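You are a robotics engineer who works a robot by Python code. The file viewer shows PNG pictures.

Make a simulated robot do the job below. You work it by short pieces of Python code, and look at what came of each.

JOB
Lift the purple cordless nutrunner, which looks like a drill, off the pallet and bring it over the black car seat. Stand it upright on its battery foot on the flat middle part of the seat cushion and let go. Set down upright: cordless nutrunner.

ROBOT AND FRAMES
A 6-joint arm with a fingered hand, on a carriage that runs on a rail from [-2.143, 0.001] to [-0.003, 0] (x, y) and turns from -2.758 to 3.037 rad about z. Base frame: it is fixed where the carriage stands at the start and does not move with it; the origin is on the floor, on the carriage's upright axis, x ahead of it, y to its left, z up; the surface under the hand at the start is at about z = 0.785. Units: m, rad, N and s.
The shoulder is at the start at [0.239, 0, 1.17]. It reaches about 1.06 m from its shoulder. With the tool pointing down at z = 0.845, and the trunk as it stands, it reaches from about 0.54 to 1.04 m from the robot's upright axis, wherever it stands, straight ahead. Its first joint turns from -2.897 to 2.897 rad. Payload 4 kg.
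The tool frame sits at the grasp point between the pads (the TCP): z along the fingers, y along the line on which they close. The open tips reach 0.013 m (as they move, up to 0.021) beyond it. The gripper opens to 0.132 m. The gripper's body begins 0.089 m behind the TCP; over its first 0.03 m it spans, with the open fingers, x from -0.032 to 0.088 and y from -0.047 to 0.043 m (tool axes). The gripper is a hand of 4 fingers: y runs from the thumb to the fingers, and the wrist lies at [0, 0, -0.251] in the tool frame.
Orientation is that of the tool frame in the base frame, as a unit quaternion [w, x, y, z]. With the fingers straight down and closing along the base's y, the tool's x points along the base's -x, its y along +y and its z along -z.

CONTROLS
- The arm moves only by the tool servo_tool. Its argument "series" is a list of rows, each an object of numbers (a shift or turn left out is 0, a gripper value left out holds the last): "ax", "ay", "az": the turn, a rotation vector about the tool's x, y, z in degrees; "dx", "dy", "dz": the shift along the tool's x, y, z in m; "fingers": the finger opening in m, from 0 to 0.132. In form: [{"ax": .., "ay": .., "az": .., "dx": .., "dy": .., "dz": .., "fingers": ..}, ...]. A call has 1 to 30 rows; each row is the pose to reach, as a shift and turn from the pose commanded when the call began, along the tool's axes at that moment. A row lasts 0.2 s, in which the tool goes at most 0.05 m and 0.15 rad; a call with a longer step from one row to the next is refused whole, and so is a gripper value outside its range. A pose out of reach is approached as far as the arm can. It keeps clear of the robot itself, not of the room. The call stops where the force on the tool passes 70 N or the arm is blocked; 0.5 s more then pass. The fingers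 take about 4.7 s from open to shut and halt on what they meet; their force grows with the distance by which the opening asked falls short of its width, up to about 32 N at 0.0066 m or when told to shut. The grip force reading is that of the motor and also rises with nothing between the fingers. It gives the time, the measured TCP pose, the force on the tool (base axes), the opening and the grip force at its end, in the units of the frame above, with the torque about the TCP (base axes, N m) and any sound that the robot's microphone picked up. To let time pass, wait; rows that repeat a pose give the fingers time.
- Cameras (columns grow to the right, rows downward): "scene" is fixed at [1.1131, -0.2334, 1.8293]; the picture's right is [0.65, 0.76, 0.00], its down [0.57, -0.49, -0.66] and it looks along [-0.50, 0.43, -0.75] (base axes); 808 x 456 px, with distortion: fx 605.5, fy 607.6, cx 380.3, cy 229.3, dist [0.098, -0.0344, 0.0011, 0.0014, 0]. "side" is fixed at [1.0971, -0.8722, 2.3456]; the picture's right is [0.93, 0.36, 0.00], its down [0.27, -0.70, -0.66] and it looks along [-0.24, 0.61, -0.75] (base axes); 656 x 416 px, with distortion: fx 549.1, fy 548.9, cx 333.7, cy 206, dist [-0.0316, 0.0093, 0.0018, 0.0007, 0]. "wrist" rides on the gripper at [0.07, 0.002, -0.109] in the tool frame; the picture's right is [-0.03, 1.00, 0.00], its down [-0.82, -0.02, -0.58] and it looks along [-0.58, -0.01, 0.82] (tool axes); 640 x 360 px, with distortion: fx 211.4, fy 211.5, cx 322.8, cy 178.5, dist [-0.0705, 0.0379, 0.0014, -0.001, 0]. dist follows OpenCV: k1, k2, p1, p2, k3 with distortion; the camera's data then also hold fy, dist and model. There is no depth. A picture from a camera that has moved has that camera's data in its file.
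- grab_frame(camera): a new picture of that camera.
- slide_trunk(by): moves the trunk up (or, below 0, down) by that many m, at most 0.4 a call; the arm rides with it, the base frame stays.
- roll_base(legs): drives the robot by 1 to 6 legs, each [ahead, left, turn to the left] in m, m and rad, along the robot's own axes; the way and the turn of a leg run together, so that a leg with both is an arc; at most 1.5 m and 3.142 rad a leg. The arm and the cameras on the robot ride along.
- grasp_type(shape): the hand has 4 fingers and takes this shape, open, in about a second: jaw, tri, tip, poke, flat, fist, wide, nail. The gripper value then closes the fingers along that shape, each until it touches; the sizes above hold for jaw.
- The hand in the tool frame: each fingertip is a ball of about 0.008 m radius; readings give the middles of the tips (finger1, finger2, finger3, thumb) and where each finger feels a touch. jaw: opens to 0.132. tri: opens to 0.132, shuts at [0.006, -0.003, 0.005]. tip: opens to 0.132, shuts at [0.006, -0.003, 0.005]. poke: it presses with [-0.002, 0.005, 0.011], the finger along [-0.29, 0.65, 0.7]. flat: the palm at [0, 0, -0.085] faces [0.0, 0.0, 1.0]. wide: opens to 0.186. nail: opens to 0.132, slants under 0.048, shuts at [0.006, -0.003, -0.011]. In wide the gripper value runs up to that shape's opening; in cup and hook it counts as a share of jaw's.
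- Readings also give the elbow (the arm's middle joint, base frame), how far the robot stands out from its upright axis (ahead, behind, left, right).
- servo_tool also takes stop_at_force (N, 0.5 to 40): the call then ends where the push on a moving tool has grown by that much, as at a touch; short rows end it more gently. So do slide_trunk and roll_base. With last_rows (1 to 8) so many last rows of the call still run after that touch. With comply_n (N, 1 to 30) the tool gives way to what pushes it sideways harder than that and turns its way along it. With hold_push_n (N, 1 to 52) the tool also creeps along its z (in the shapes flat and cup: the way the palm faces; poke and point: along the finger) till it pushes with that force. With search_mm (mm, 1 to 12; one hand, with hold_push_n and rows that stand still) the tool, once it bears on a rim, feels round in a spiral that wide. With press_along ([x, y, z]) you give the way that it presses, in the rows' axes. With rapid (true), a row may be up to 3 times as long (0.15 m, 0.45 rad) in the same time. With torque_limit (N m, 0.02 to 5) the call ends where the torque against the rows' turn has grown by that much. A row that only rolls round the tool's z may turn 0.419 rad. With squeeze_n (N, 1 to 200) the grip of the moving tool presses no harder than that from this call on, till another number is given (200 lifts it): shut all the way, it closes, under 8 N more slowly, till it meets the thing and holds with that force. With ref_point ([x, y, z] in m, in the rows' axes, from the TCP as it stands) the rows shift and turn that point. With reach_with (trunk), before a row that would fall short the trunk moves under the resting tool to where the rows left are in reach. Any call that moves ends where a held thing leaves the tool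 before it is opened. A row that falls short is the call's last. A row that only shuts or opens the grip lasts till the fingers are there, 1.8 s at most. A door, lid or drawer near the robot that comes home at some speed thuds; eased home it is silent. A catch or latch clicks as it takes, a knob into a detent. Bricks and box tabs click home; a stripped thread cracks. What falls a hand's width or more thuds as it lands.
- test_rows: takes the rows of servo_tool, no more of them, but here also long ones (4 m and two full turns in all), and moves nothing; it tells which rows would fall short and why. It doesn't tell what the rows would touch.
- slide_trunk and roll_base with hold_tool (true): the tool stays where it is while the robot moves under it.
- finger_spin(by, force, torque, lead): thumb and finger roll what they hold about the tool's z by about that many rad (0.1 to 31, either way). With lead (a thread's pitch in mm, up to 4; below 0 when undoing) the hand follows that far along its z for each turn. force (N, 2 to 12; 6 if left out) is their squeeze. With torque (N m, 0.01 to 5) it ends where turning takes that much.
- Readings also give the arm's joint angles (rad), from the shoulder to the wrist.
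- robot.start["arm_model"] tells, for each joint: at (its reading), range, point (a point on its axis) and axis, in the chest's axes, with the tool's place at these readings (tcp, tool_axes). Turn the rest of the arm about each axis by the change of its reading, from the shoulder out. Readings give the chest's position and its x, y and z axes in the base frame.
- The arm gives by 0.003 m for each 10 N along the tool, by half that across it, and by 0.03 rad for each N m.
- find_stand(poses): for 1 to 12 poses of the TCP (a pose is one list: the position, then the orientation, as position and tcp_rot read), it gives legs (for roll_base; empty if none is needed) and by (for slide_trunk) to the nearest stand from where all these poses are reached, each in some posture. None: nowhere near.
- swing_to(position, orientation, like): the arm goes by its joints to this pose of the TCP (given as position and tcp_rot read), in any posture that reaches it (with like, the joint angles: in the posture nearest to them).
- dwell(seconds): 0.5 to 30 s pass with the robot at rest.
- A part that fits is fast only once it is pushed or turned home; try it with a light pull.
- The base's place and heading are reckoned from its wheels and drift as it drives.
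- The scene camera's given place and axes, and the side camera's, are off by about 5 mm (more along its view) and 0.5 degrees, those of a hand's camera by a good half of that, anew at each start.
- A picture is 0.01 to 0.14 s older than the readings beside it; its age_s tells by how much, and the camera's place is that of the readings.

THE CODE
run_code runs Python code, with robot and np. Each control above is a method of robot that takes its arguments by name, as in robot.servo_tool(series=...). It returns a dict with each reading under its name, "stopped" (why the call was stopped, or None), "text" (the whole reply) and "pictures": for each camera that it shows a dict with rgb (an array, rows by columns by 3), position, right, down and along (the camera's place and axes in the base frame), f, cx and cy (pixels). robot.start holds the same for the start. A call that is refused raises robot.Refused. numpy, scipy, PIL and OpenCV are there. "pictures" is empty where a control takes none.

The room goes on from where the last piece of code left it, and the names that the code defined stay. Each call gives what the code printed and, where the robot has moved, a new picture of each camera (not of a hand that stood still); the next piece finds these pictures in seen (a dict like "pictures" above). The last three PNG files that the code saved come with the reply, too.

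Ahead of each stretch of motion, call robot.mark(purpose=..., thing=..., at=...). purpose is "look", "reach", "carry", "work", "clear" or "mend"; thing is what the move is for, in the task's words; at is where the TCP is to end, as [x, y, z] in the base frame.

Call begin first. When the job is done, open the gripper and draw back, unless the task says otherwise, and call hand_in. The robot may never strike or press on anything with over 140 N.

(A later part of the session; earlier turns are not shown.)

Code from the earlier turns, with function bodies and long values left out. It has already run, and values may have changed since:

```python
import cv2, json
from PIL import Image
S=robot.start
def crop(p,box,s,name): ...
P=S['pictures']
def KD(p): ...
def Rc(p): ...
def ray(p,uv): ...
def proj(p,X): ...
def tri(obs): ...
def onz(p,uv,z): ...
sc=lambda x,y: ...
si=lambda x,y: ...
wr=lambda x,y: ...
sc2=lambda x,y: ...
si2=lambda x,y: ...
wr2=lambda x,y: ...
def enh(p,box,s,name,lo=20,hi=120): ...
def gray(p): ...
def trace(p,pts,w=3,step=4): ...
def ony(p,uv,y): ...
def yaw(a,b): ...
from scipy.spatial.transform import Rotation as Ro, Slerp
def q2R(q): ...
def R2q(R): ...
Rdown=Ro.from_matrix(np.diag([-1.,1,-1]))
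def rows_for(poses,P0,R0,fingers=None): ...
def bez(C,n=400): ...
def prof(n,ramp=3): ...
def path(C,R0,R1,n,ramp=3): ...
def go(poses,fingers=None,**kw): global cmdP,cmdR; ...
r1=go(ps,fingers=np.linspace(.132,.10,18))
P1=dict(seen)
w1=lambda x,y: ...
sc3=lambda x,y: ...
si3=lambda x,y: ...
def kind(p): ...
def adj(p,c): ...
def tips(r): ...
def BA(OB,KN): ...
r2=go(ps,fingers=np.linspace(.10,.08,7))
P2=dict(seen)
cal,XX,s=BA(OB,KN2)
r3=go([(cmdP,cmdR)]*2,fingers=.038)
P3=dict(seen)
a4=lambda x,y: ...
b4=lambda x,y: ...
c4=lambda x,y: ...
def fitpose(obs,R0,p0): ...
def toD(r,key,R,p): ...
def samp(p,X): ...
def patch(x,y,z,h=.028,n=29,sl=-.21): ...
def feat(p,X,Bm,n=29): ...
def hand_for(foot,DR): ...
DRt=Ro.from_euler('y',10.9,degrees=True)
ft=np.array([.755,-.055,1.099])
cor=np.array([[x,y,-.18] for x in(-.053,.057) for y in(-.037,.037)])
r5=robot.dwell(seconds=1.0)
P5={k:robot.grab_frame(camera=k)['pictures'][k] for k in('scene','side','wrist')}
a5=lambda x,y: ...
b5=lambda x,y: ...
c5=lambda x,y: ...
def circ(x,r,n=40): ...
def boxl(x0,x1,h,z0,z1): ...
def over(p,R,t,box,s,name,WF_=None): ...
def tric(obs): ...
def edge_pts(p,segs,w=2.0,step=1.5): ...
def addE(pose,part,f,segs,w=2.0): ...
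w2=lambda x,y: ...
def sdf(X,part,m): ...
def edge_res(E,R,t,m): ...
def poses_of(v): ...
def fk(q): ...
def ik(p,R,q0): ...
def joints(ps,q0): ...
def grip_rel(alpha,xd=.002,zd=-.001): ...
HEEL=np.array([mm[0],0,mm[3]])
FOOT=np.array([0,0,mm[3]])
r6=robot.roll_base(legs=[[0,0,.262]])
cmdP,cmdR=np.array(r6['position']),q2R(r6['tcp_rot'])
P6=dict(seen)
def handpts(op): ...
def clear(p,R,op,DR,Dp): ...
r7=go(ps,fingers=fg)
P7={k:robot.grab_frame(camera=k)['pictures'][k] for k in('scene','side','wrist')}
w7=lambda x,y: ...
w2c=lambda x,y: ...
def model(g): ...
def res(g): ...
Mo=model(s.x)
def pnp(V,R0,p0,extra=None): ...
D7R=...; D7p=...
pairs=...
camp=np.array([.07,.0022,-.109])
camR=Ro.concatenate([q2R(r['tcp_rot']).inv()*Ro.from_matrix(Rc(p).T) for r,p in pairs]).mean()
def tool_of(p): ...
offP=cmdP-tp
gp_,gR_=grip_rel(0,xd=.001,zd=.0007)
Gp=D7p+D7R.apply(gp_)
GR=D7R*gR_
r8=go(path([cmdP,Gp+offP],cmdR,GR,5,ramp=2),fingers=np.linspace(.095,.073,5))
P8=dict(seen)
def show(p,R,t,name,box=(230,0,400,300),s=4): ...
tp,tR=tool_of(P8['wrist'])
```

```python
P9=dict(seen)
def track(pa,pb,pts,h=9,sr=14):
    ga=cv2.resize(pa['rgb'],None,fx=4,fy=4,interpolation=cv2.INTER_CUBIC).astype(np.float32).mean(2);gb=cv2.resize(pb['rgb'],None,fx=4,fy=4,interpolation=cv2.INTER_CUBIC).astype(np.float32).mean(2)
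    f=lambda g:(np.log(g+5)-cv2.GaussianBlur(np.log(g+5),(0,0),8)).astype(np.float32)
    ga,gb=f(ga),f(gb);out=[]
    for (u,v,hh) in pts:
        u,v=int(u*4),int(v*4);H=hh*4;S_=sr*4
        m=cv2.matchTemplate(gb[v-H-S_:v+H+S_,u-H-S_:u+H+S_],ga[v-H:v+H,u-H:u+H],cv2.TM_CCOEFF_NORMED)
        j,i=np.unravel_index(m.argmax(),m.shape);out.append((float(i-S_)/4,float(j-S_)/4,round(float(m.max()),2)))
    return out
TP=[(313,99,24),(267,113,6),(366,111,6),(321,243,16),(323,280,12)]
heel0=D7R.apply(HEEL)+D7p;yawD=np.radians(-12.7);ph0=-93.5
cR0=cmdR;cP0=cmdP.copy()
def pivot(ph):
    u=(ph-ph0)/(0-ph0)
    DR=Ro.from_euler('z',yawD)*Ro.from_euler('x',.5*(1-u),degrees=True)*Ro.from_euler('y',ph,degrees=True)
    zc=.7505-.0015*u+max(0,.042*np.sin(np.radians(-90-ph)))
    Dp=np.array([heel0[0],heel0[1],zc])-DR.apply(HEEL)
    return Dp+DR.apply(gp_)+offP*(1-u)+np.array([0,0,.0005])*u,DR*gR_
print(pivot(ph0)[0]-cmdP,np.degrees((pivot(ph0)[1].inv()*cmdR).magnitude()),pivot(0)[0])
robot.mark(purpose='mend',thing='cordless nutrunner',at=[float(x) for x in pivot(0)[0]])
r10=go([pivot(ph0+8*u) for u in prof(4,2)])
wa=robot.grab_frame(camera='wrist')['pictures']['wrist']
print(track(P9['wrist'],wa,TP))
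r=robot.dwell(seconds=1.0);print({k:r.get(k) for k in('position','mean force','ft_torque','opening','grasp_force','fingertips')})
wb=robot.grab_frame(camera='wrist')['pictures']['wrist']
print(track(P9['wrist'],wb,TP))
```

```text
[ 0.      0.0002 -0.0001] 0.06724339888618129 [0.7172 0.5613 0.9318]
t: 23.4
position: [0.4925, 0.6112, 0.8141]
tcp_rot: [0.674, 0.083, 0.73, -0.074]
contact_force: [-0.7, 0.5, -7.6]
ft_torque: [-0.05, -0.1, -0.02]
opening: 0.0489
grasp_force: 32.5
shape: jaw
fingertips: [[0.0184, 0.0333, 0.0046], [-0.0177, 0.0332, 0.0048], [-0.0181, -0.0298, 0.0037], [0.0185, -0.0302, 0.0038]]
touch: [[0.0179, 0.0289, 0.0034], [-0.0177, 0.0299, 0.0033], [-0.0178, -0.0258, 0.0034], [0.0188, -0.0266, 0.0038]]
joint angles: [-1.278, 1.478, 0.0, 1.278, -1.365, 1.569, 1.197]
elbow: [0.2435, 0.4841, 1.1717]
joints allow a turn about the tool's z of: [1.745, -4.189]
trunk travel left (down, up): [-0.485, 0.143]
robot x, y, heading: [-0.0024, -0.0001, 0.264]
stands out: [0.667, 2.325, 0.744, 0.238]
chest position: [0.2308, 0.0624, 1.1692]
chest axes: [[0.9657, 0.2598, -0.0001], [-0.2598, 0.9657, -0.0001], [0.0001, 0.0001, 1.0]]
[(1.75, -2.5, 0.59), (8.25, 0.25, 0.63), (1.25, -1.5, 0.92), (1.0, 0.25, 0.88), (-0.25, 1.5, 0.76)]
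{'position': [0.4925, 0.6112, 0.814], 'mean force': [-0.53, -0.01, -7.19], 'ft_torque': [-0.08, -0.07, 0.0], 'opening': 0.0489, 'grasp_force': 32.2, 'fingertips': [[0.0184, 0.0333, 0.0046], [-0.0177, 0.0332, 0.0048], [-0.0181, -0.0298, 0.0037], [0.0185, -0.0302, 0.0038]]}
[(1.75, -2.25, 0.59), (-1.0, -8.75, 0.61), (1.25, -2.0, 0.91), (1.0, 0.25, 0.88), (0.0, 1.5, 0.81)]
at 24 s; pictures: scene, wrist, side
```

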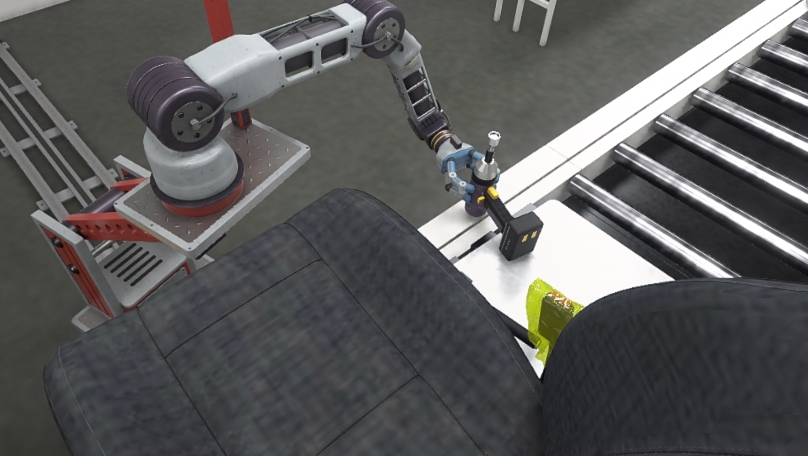

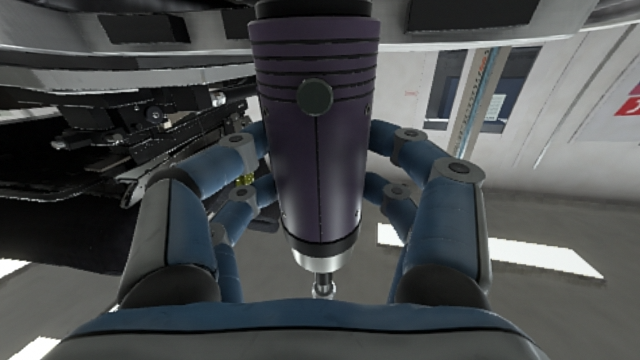

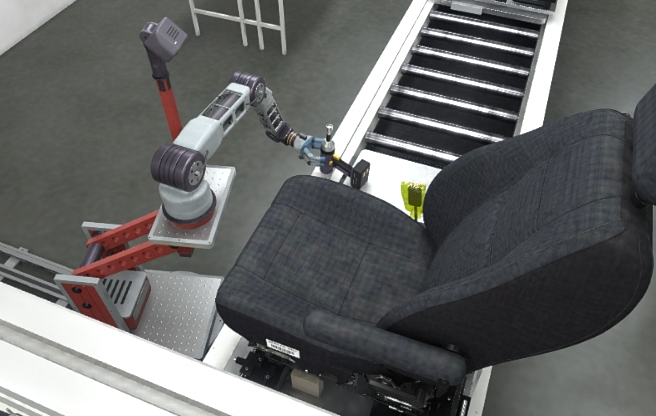

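```python
def pivot2(ph):
    p,R=pivot(ph);u=(ph-ph0)/(0-ph0);return p+offP*u,R
ps=[pivot2(-85.5*(1-u)) for u in prof(18,3)]
print(robot.test_rows(series=rows_for(ps,cmdP,cmdR))['text'],ps[-1][0])
r11=go(ps)
wc=robot.grab_frame(camera='wrist')['pictures']['wrist']
print(track(wb,wc,TP))
```

```text
every row is in reach
fingertips at the last pose, as now bent (base frame): [[0.708, 0.596, 0.928], [0.743, 0.588, 0.927], [0.729, 0.527, 0.928], [0.693, 0.535, 0.928]] [0.7187 0.5603 0.9347]
t: 28.5
position: [0.7176, 0.5598, 0.9319]
tcp_rot: [-0.001, 0.111, 0.994, 0.002]
contact_force: [-0.6, 0.1, -13.6]
ft_torque: [-0.01, 0.04, 0.01]
opening: 0.0489
grasp_force: 32.1
shape: jaw
fingertips: [[0.0184, 0.0333, 0.0046], [-0.0177, 0.0332, 0.0048], [-0.0181, -0.0298, 0.0037], [0.0185, -0.0302, 0.0038]]
touch: [[0.0171, 0.0284, 0.0028], [-0.018, 0.0283, 0.0035], [-0.0176, -0.0263, 0.0039], [0.0195, -0.0259, 0.0026]]
joint angles: [-0.532, 0.967, 0.0, 1.251, 0.003, 0.925, -0.555]
elbow: [0.4907, 0.3277, 1.3752]
joints allow a turn about the tool's z of: [3.491, -2.443]
trunk travel left (down, up): [-0.485, 0.143]
robot x, y, heading: [-0.0024, -0.0001, 0.264]
stands out: [0.901, 2.325, 0.744, 0.238]
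chest position: [0.231, 0.0625, 1.1692]
chest axes: [[0.9657, 0.2597, -0.0004], [-0.2597, 0.9657, -0.0002], [0.0003, 0.0002, 1.0]]
[(-0.25, 2.75, 0.4), (0.0, 1.0, 0.76), (-0.25, 1.75, 0.52), (-0.25, -1.0, 0.74), (0.25, -2.5, 0.44)]
at 29 s; pictures: scene, wrist, side
```

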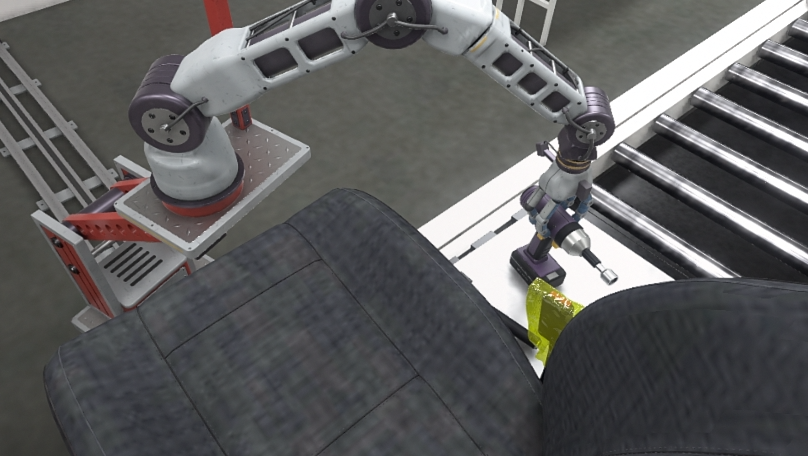

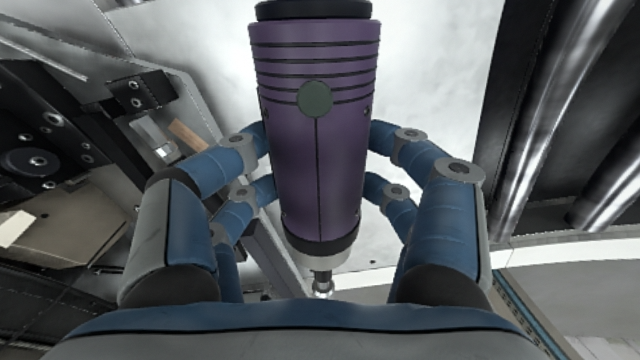

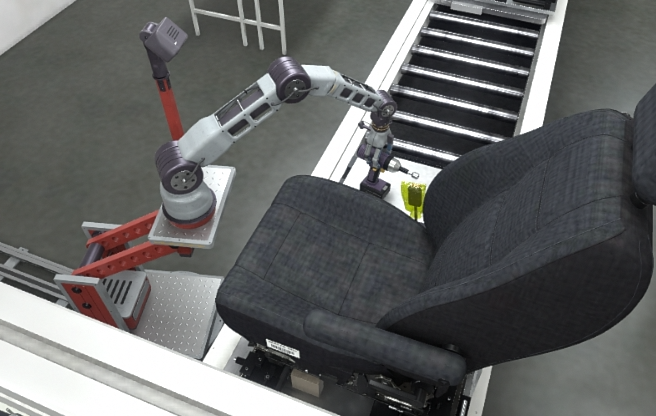

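```python
r12=robot.dwell(seconds=1.0);print({k:r12.get(k) for k in('position','mean force','ft_torque','opening','grasp_force')})
P12={k:robot.grab_frame(camera=k)['pictures'][k] for k in('scene','side','wrist')}
print(track(wc,P12['wrist'],TP))
tp,tR=tool_of(P12['wrist']);DR=tR*gR_.inv();Dp=tp-DR.apply(gp_);print(tp)
show(P12['wrist'],DR,Dp,'a.png');over(P12['scene'],DR,Dp,(480,160,660,340),6,'b.png');over(P12['side'],DR,Dp,(330,120,450,230),8,'c.png')
```

```text
{'position': [0.7175, 0.56, 0.9319], 'mean force': [-0.11, 0.17, -13.3], 'ft_torque': [-0.02, 0.04, 0.03], 'opening': 0.0489, 'grasp_force': 31.6}
[(0.0, 0.0, 0.97), (0.0, 0.0, 0.99), (0.0, 0.0, 0.98), (0.0, 0.0, 0.99), (0.0, 0.0, 0.98)]
[0.718  0.5602 0.9313]
led [335.0, 390.0] sRL [142.0, 448.0] sRR [543.0, 439.0] sFL [213.0, 852.0] sFR [504.0, 847.0] ring0 [360.0, 961.0] ring1 [363.0, 1023.0] sock [374.0, 1175.0]
at 30 s; pictures: scene, wrist, side, a.png, b.png, c.png
```

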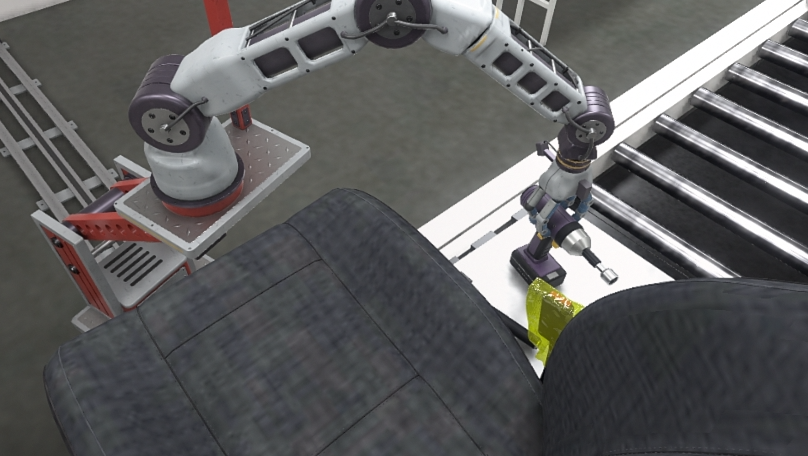

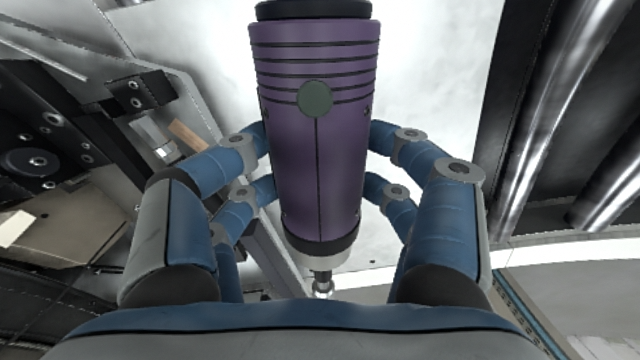

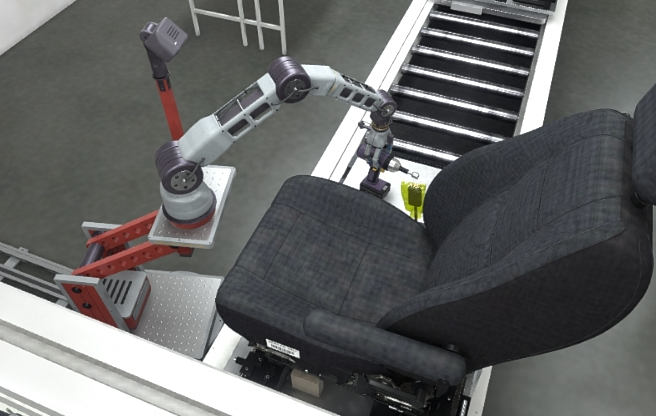

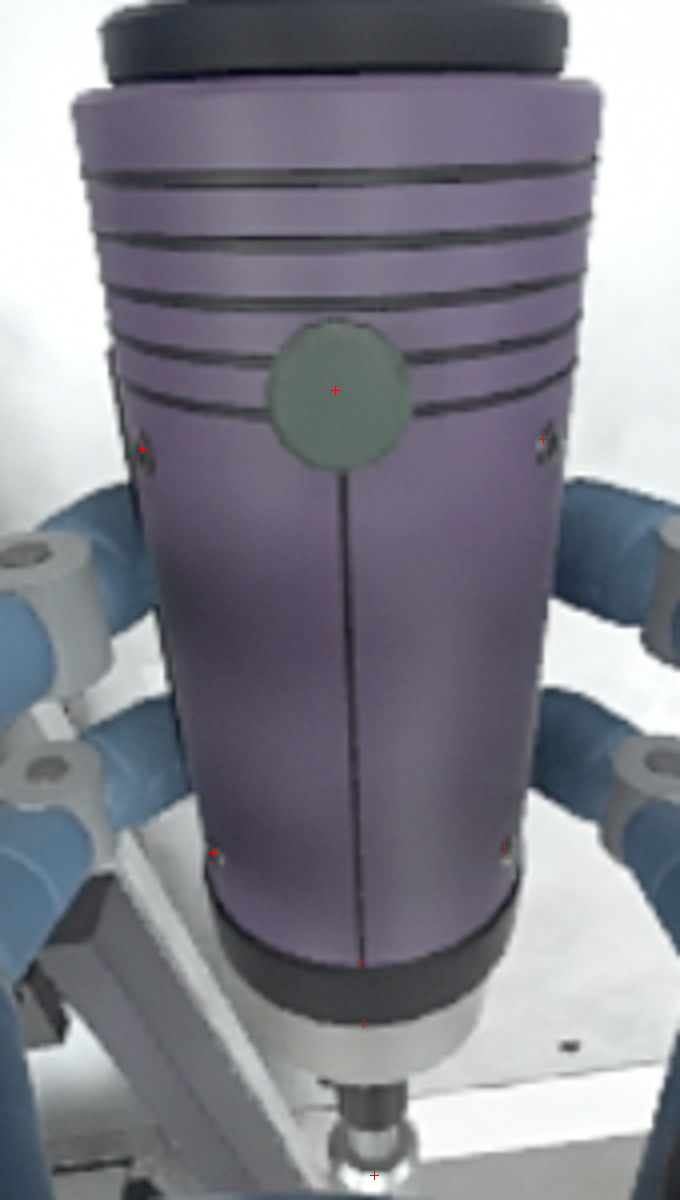

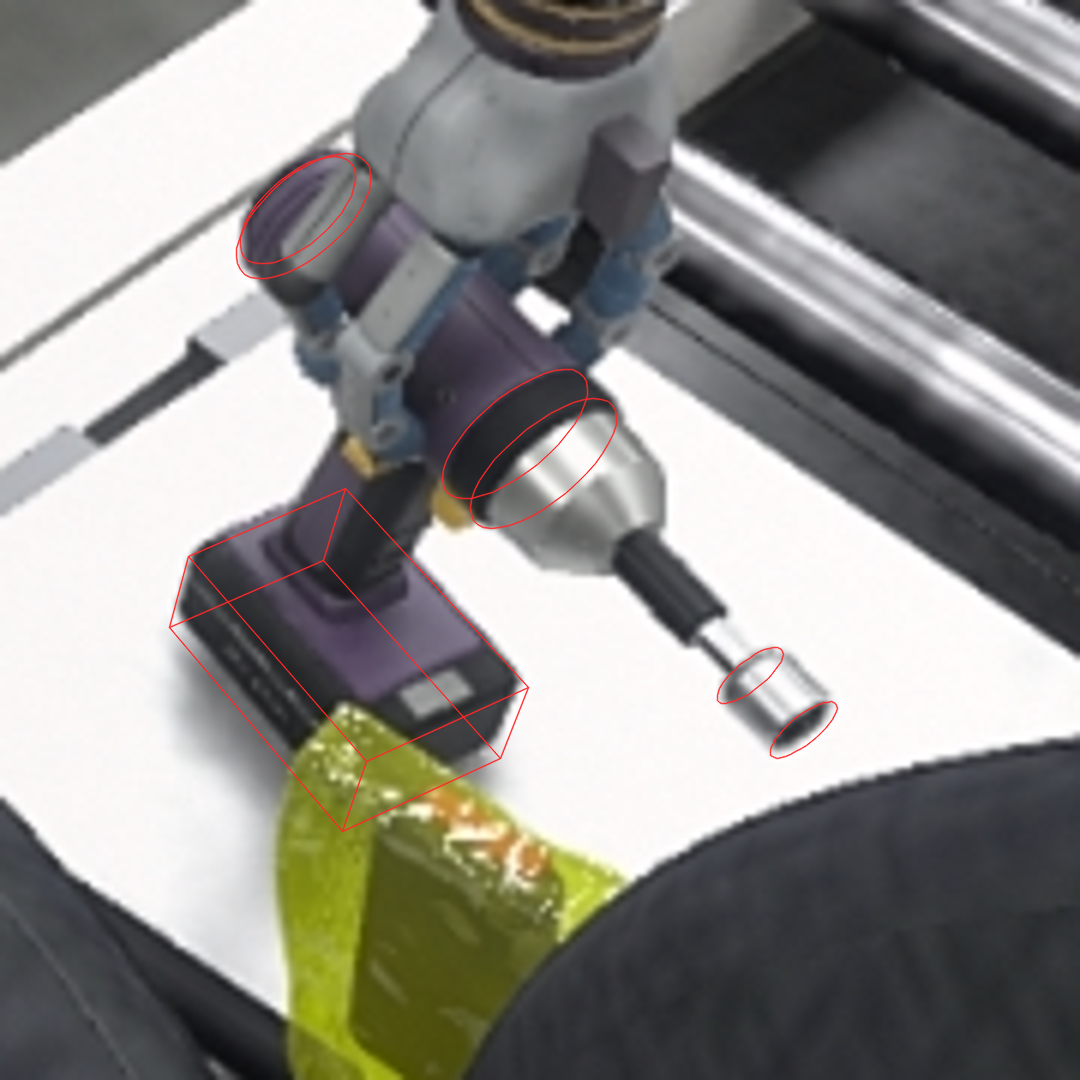

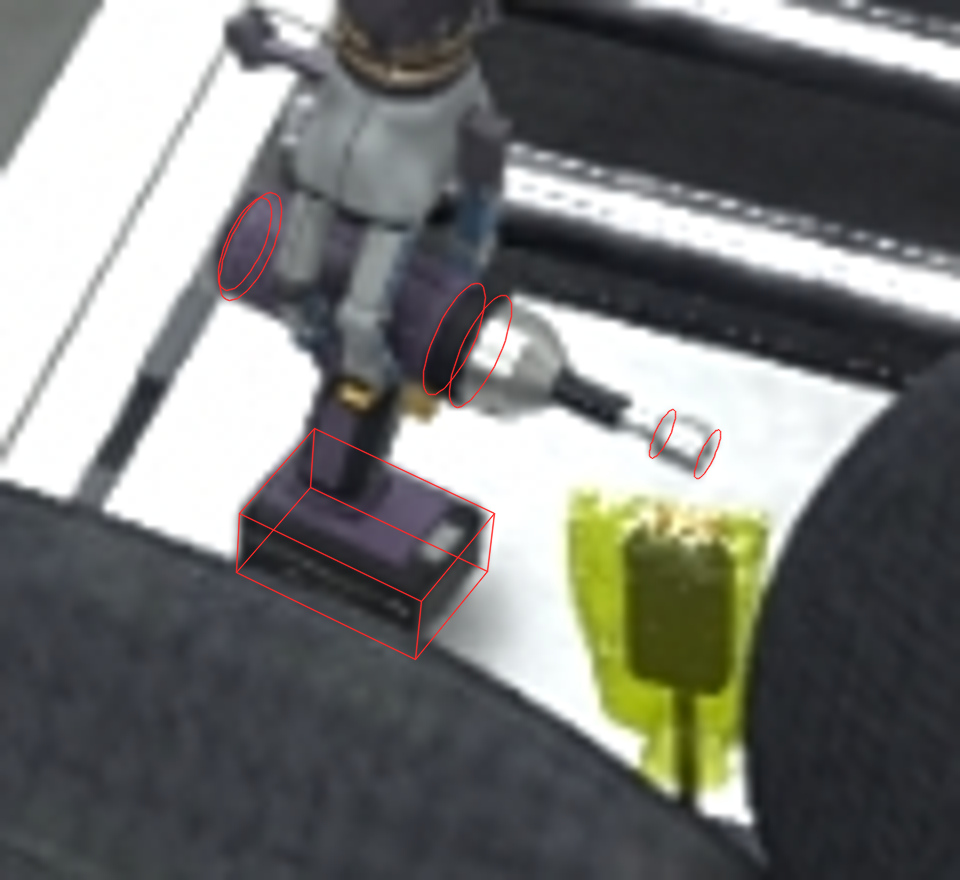

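```python
def hand_for(foot,DR):
    Dp=np.array(foot)-DR.apply(FOOT);return Dp+DR.apply(gp_),DR*gR_
offC=cmdP-tp;print(offC)
hov,hR=hand_for(ft+[0,0,.03],Ro.from_euler('y',6,degrees=True));hov=hov+offC
fin,fR=hand_for(ft,DRt)
ps=path([cmdP,[.719,.56,1.27],[.66,.47,1.56],[.76,-.055,1.48],hov],cmdR,hR,30,ramp=5)
sm=lambda u:(lambda v:v*v*(3-2*v))(np.clip(u,0,1))
k=np.arange(1,31)
ps=[(p,Ro.from_euler('z',yawD*(1-a))*Ro.from_euler('y',6*b,degrees=True)*Rdown) for (p,_),a,b in zip(ps,sm((k-5)/21),sm((k-18)/12))]
ok=True
for p,R in ps:
    DR=R*gR_.inv();C=DR.apply(cor-gp_)+p
    if C[:,1].min()<.29 and C[:,1].max()>.08: ok&=C[:,2].min()>1.21
    print(np.round(p,3),'foot zmin %.3f y %.3f..%.3f'%(C[:,2].min(),C[:,1].min(),C[:,1].max()))
st=np.linalg.norm(np.diff([cmdP]+[p for p,_ in ps],axis=0),axis=1).max()
t=robot.test_rows(series=rows_for(ps,cmdP,cmdR))['text'];print(ok,st,t)
if ok and t.startswith('every row'):
    robot.mark(purpose='carry',thing='cordless nutrunner',at=[float(x) for x in fin])
    r13=go(ps)
    P13={k:robot.grab_frame(camera=k)['pictures'][k] for k in('scene','side','wrist')}
    print(track(P12['wrist'],P13['wrist'],TP))
```

```text
[0.0008 0.0001 0.0034]
[0.719 0.56  0.942] foot zmin 0.761 y 0.512..0.608
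[0.719 0.56  0.955] foot zmin 0.774 y 0.512..0.608
[0.718 0.56  0.975] foot zmin 0.795 y 0.511..0.608
[0.718 0.559 1.003] foot zmin 0.822 y 0.510..0.607
[0.717 0.556 1.036] foot zmin 0.856 y 0.508..0.604
[0.716 0.552 1.077] foot zmin 0.896 y 0.504..0.600
[0.714 0.546 1.117] foot zmin 0.936 y 0.498..0.593
[0.712 0.537 1.157] foot zmin 0.976 y 0.489..0.584
[0.71  0.525 1.196] foot zmin 1.015 y 0.478..0.572
[0.709 0.511 1.234] foot zmin 1.053 y 0.464..0.557
[0.707 0.492 1.27 ] foot zmin 1.089 y 0.446..0.538
[0.706 0.47  1.304] foot zmin 1.124 y 0.424..0.515
[0.706 0.444 1.336] foot zmin 1.155 y 0.399..0.489
[0.706 0.415 1.364] foot zmin 1.183 y 0.370..0.459
[0.708 0.382 1.388] foot zmin 1.207 y 0.338..0.425
[0.71  0.346 1.407] foot zmin 1.227 y 0.304..0.389
[0.713 0.309 1.423] foot zmin 1.242 y 0.267..0.350
[0.716 0.27  1.434] foot zmin 1.253 y 0.229..0.311
[0.721 0.23  1.441] foot zmin 1.260 y 0.190..0.270
[0.726 0.19  1.444] foot zmin 1.262 y 0.150..0.229
[0.732 0.149 1.442] foot zmin 1.261 y 0.111..0.188
[0.738 0.109 1.437] foot zmin 1.255 y 0.071..0.148
[0.745 0.07  1.428] foot zmin 1.245 y 0.033..0.108
[0.752 0.033 1.414] foot zmin 1.230 y -0.004..0.070
[ 0.759 -0.002  1.394] foot zmin 1.210 y -0.039..0.035
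[ 0.766 -0.028  1.373] foot zmin 1.189 y -0.065..0.009
[ 0.77  -0.044  1.352] foot zmin 1.167 y -0.081..-0.007
[ 0.773 -0.052  1.334] foot zmin 1.148 y -0.089..-0.015
[ 0.775 -0.055  1.32 ] foot zmin 1.135 y -0.092..-0.018
[ 0.776 -0.055  1.314] foot zmin 1.128 y -0.092..-0.018
True 0.04072504390245651 every row is in reach
fingertips at the last pose, as now bent (base frame): [[0.756, -0.022, 1.308], [0.791, -0.023, 1.303], [0.791, -0.086, 1.304], [0.755, -0.085, 1.308]]
t: 36.6
position: [0.7735, -0.0555, 1.3106]
tcp_rot: [-0.053, 0.001, 0.999, -0.001]
contact_force: [-0.2, 0.9, -13.5]
ft_torque: [0.0, -0.02, -0.01]
opening: 0.0489
grasp_force: 32.2
shape: jaw
fingertips: [[0.0184, 0.0333, 0.0046], [-0.0177, 0.0332, 0.0048], [-0.0181, -0.0298, 0.0037], [0.0184, -0.0312, 0.0043]]
touch: [[0.0181, 0.0286, 0.0027], [-0.0177, 0.0295, 0.0037], [-0.0187, -0.0253, 0.0033], [0.0179, -0.0256, 0.0046]]
joint angles: [0.468, 0.401, 0.0, 1.234, -0.021, 1.607, -1.773]
elbow: [0.4267, 0.0185, 1.5438]
joints allow a turn about the tool's z of: [4.712, -1.222]
trunk travel left (down, up): [-0.485, 0.143]
robot x, y, heading: [-0.0024, -0.0001, 0.264]
stands out: [0.813, 2.325, 0.744, 0.327]
chest position: [0.231, 0.0622, 1.1692]
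chest axes: [[0.9657, 0.2597, -0.0003], [-0.2597, 0.9657, 0.0001], [0.0003, 0.0, 1.0]]
[(-1.0, 0.0, 0.87), (-1.5, -2.0, 0.64), (-1.0, -0.25, 0.68), (0.25, 0.5, 0.89), (1.25, 1.25, 0.61)]
at 37 s; pictures: scene, wrist, side
```

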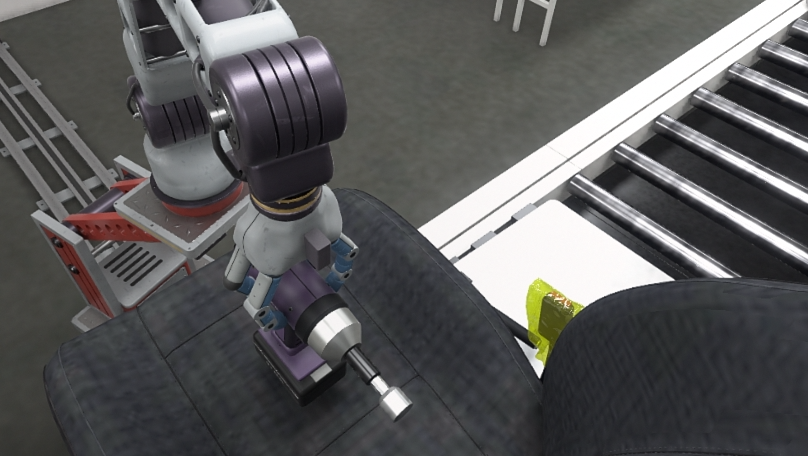

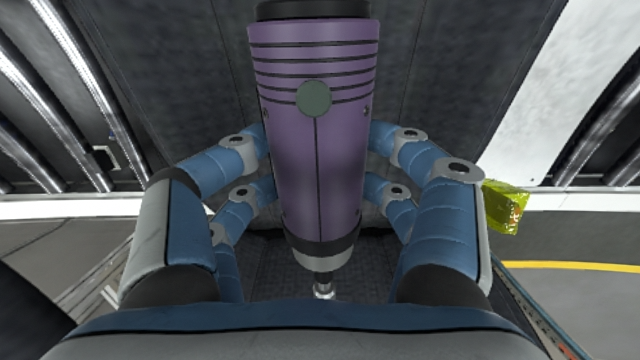

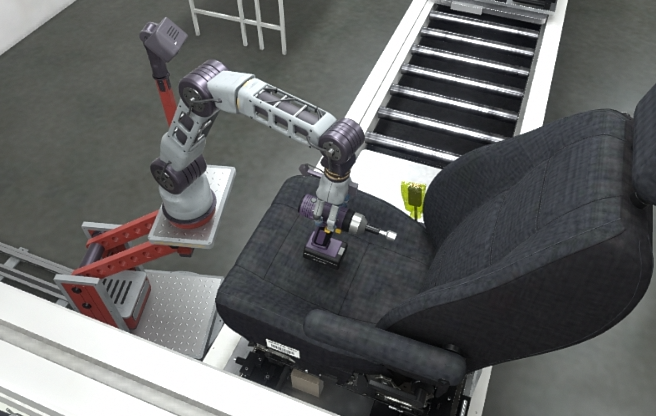

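```python
hs=[.027,.022,.016,.011,.008]+list(np.arange(.006,-.0161,-.002))
ts=[6.8,8.3,9.9,11,11.4]+[11.4]*(len(hs)-5)
ps=[]
for h,t in zip(hs,ts):
    p,R=hand_for(ft+[0,0,h],Ro.from_euler('y',t,degrees=True));ps.append((p+offC,R))
r14=go(ps,stop_at_force=7)
P14={k:robot.grab_frame(camera=k)['pictures'][k] for k in('scene','side','wrist')}
print(track(P13['wrist'],P14['wrist'],TP))
tp,tR=tool_of(P14['wrist']);DR=tR*gR_.inv();Dp=tp-DR.apply(gp_);print('foot',Dp+DR.apply(FOOT))
over(P14['scene'],DR,Dp,(220,240,440,450),5,'a.png');crop(P14['side'],(280,170,420,290),7,'b.png')
```

```text
t: 39.6
position: [0.7914, -0.0547, 1.28]
tcp_rot: [-0.098, 0.001, 0.995, -0.001]
contact_force: [0.1, 0.0, -10.7]
ft_torque: [-0.07, -0.17, -0.01]
opening: 0.0489
grasp_force: 31.7
shape: jaw
fingertips: [[0.0184, 0.0333, 0.0046], [-0.0177, 0.0332, 0.0048], [-0.0181, -0.0298, 0.0037], [0.0192, -0.0308, 0.0038]]
touch: [[0.0179, 0.0287, 0.0035], [-0.0175, 0.0288, 0.004], [-0.0185, -0.0257, 0.0031], [0.0185, -0.0257, 0.0041]]
joint angles: [0.452, 0.508, 0.0, 1.152, -0.038, 1.672, -1.759]
elbow: [0.468, 0.0184, 1.5216]
joints allow a turn about the tool's z of: [4.712, -1.222]
trunk travel left (down, up): [-0.485, 0.143]
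robot x, y, heading: [-0.0024, -0.0001, 0.264]
stands out: [0.855, 2.325, 0.744, 0.332]
chest position: [0.231, 0.0622, 1.1692]
chest axes: [[0.9657, 0.2597, -0.0003], [-0.2597, 0.9657, 0.0001], [0.0003, 0.0, 1.0]]
stopped in row 11: the force on the tool changed by as much as was asked; the commanded pose now lies on the row's line, as far along as the tool got
[(0.0, -1.25, 0.92), (0.0, -1.0, 0.96), (0.25, -1.25, 0.84), (-0.25, 0.5, 0.9), (-0.5, 1.25, 0.85)]
foot [ 0.7557 -0.0569  1.1002]
at 40 s; pictures: scene, wrist, side, a.png, b.png
```

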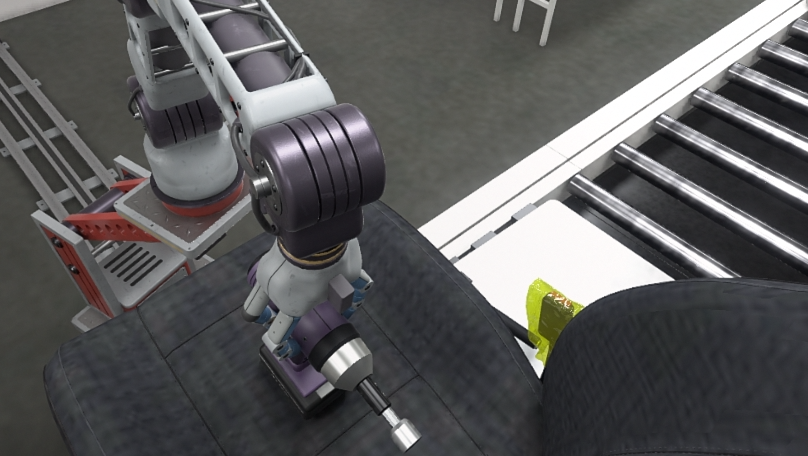

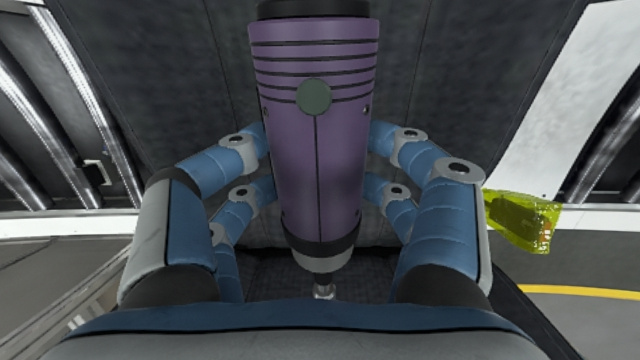

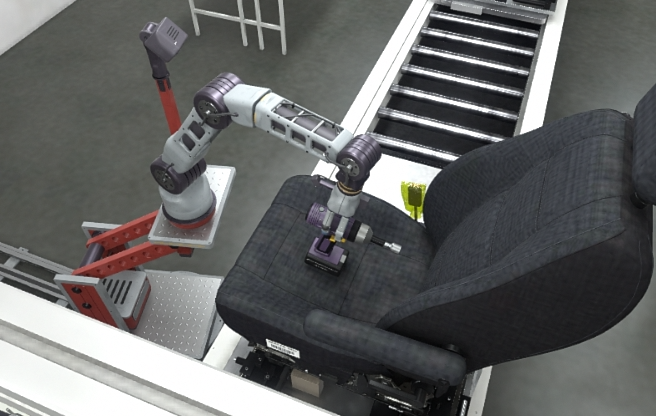

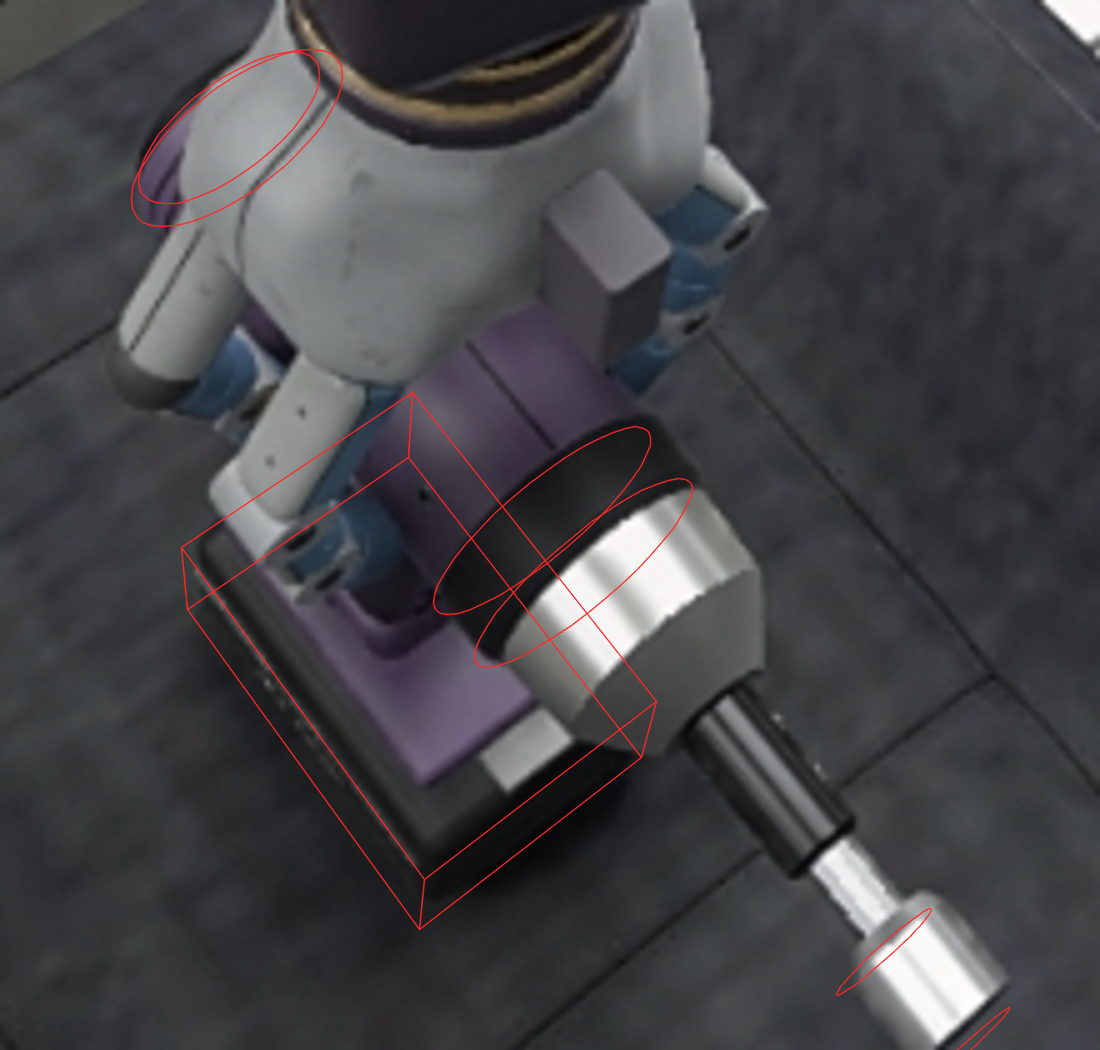

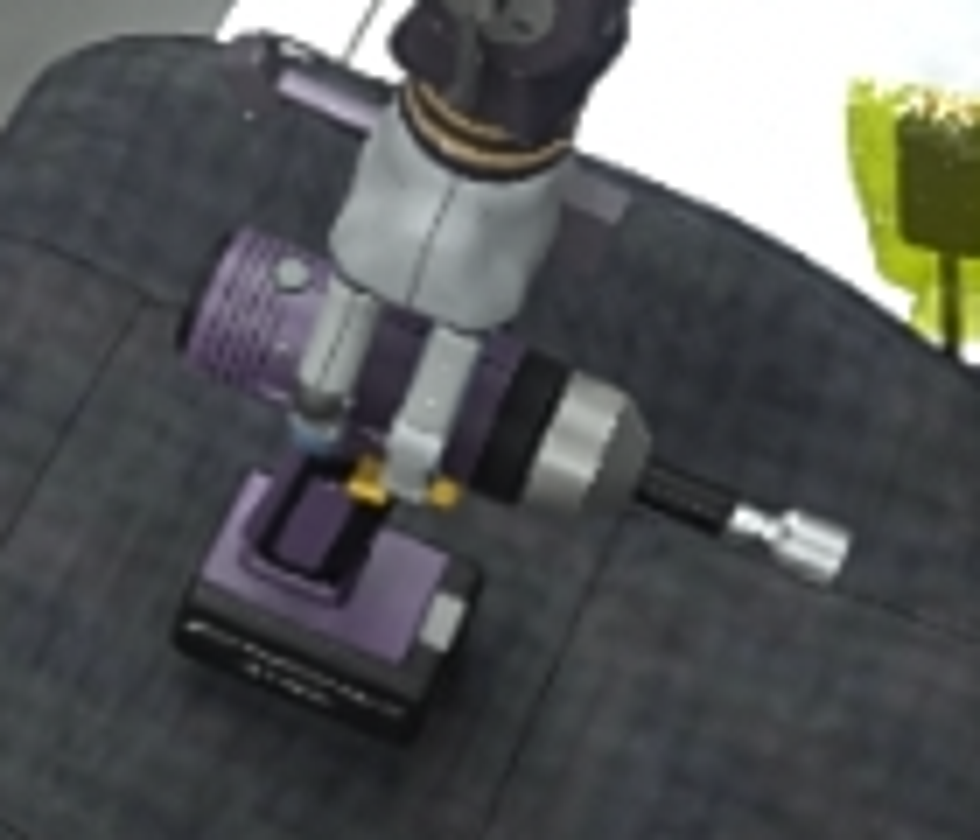

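```python
ps=[(cmdP+cmdR.apply([0,0,d]),cmdR) for d in(.0012,.0024,.0032,.0032,.0032)]
r15=go(ps)
w15=robot.grab_frame(camera='wrist')['pictures']['wrist'];print(track(P14['wrist'],w15,TP))
```

```text
t: 41.1
position: [0.7913, -0.0547, 1.2798]
tcp_rot: [-0.097, 0.001, 0.995, -0.001]
contact_force: [1.9, -0.4, -3.4]
mean force: [2.27, 0.17, -4.65]
ft_torque: [-0.03, -0.13, 0.03]
opening: 0.0488
grasp_force: 31.9
shape: jaw
fingertips: [[0.0184, 0.0333, 0.0046], [-0.0177, 0.0332, 0.0048], [-0.0181, -0.0298, 0.0037], [0.0192, -0.0308, 0.0038]]
touch: [[0.0179, 0.0282, 0.0034], [-0.0181, 0.0285, 0.0046], [-0.0179, -0.0267, 0.0031], [0.0189, -0.0259, 0.0036]]
joint angles: [0.454, 0.508, 0.0, 1.154, -0.038, 1.669, -1.759]
elbow: [0.468, 0.0184, 1.5216]
joints allow a turn about the tool's z of: [4.712, -1.222]
trunk travel left (down, up): [-0.485, 0.143]
robot x, y, heading: [-0.0024, -0.0001, 0.264]
stands out: [0.855, 2.325, 0.744, 0.332]
chest position: [0.2309, 0.0622, 1.1692]
chest axes: [[0.9657, 0.2597, -0.0002], [-0.2597, 0.9657, 0.0001], [0.0002, 0.0, 1.0]]
[(0.0, 0.25, 0.91), (0.0, 0.5, 0.94), (0.0, 0.5, 0.96), (0.0, 0.25, 0.94), (0.0, 0.0, 0.96)]
at 41 s; pictures: scene, wrist, side
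```

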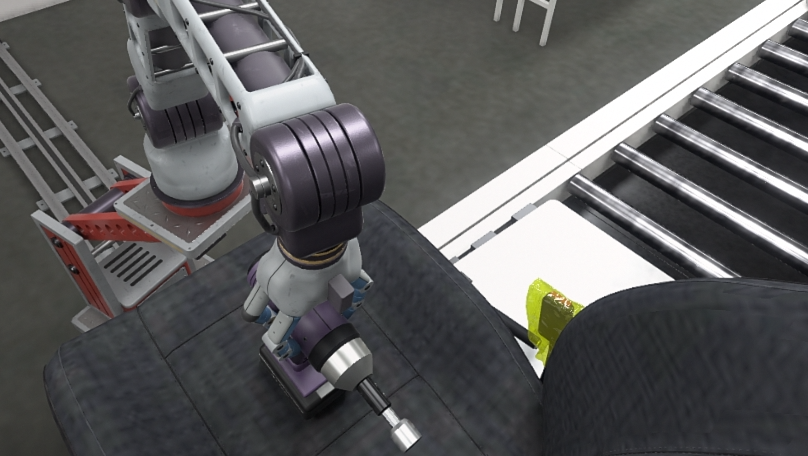

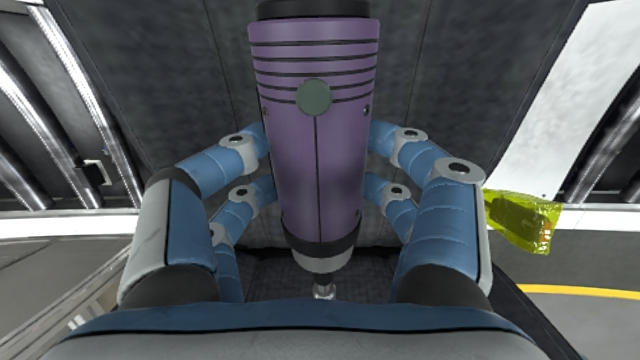

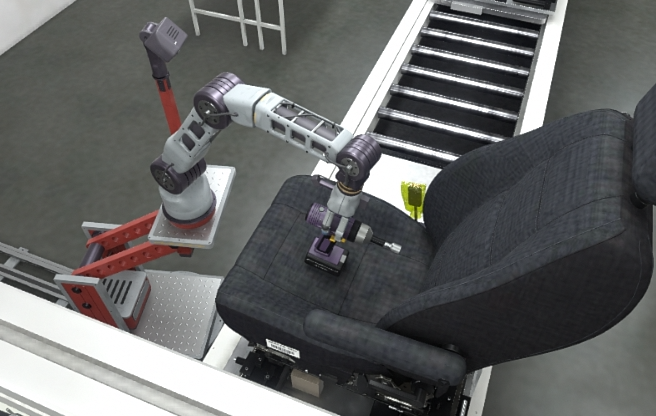

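```python
end=np.array([.74,-.055,1.44])
robot.mark(purpose='clear',thing='cordless nutrunner',at=end.tolist())
r16=go([(cmdP,cmdR)],fingers=.085)
P16={k:robot.grab_frame(camera=k)['pictures'][k] for k in('scene','side','wrist')}
print(track(w15,P16['wrist'],TP))
```

```text
t: 43.6
position: [0.7916, -0.0548, 1.28]
tcp_rot: [-0.098, 0.001, 0.995, 0.0]
contact_force: [-0.5, -0.3, -0.8]
mean force: [0.29, 0.0, -1.99]
ft_torque: [0.01, -0.03, 0.0]
opening: 0.0842
grasp_force: 0.0
shape: jaw
fingertips: [[0.0178, 0.0514, 0.0052], [-0.0187, 0.0508, 0.005], [-0.0178, -0.0494, 0.0052], [0.0187, -0.0511, 0.005]]
joint angles: [0.454, 0.511, 0.0, 1.15, -0.037, 1.672, -1.759]
elbow: [0.472, 0.0156, 1.521]
joints allow a turn about the tool's z of: [4.712, -1.222]
trunk travel left (down, up): [-0.485, 0.143]
robot x, y, heading: [-0.0024, -0.0001, 0.264]
stands out: [0.855, 2.325, 0.744, 0.339]
chest position: [0.2307, 0.0622, 1.1693]
chest axes: [[0.9657, 0.2597, 0.0], [-0.2597, 0.9657, 0.0], [0.0, 0.0, 1.0]]
[(14.0, 1.25, 0.46), (14.0, -14.0, 0.35), (13.5, 13.75, 0.43), (11.5, 0.0, 0.69), (9.0, 0.0, 0.84)]
at 44 s; pictures: scene, wrist, side
```

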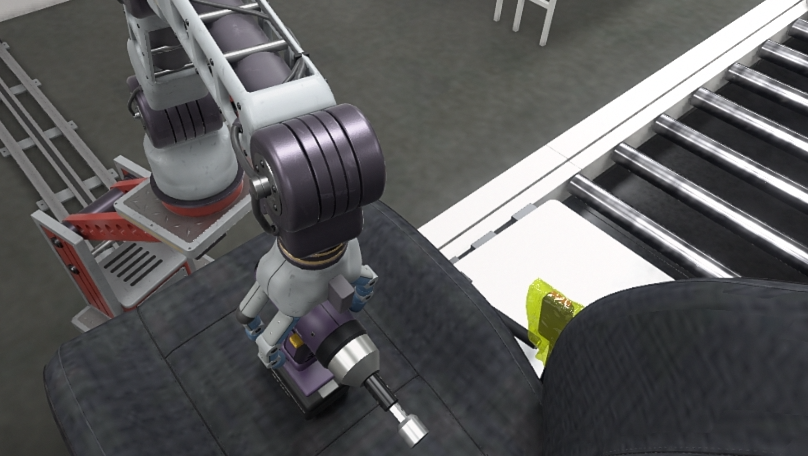

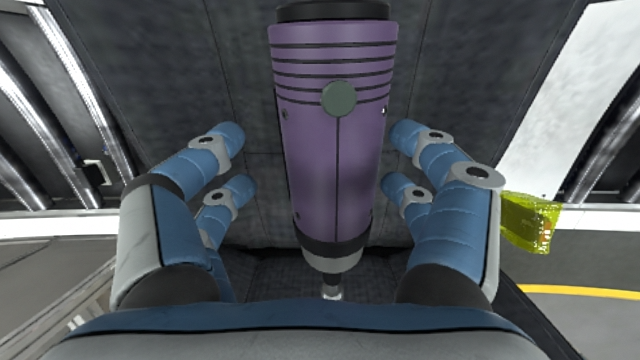

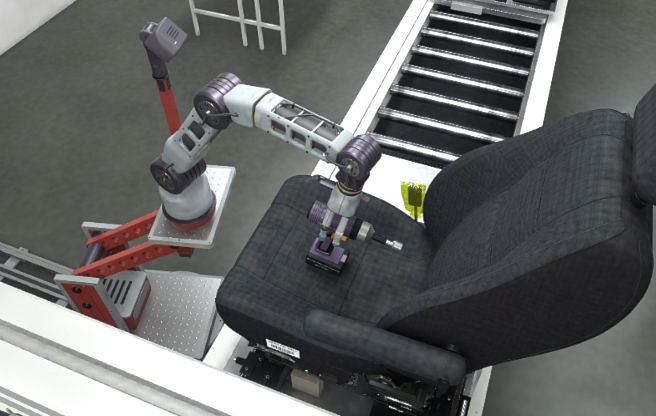

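```python
TP2=[(339,98,24),(285,114,6),(384,110,6),(333,243,16),(332,280,12)]
for i in range(3):
    r=robot.dwell(seconds=.5);w=robot.grab_frame(camera='wrist')['pictures']['wrist']
    print(r['t'],r['mean force'],r.get('touch'),track(P16['wrist'],w,TP2))
tp,tR=tool_of(w);DR=tR*gR_.inv();Dp=tp-DR.apply(gp_);f0=Dp+DR.apply(FOOT)
DR2=DR*Ro.from_euler('x',-3.2,degrees=True);Dp2=f0-DR2.apply(FOOT)
show(w,DR2,Dp2,'a.png',box=(250,0,440,300));over(P16['scene'],DR2,Dp2,(220,240,440,450),5,'b.png')
```

```text
44.1 [0.06, -0.15, 0.25] None [(0.0, 0.0, 0.98), (0.0, 0.0, 1.0), (0.0, 0.0, 1.0), (0.0, 0.0, 0.98), (0.0, 0.0, 0.99)]
44.6 [-0.08, -0.13, -0.15] None [(0.0, 0.0, 0.97), (0.0, 0.0, 1.0), (0.0, 0.0, 1.0), (0.0, 0.0, 0.99), (0.0, 0.0, 0.99)]
45.1 [-0.26, 0.0, -0.45] None [(0.25, 0.0, 0.97), (0.0, 0.0, 1.0), (0.0, 0.0, 1.0), (0.0, 0.0, 0.98), (0.0, 0.0, 0.99)]
led [380.0, 386.0] sRL [158.0, 448.0] sRR [555.0, 434.0] sFL [203.0, 855.0] sFR [492.0, 838.0] ring0 [355.0, 957.0] ring1 [352.0, 1020.0] sock [332.0, 1173.0]
at 45 s; pictures: scene, wrist, side, a.png, b.png
```

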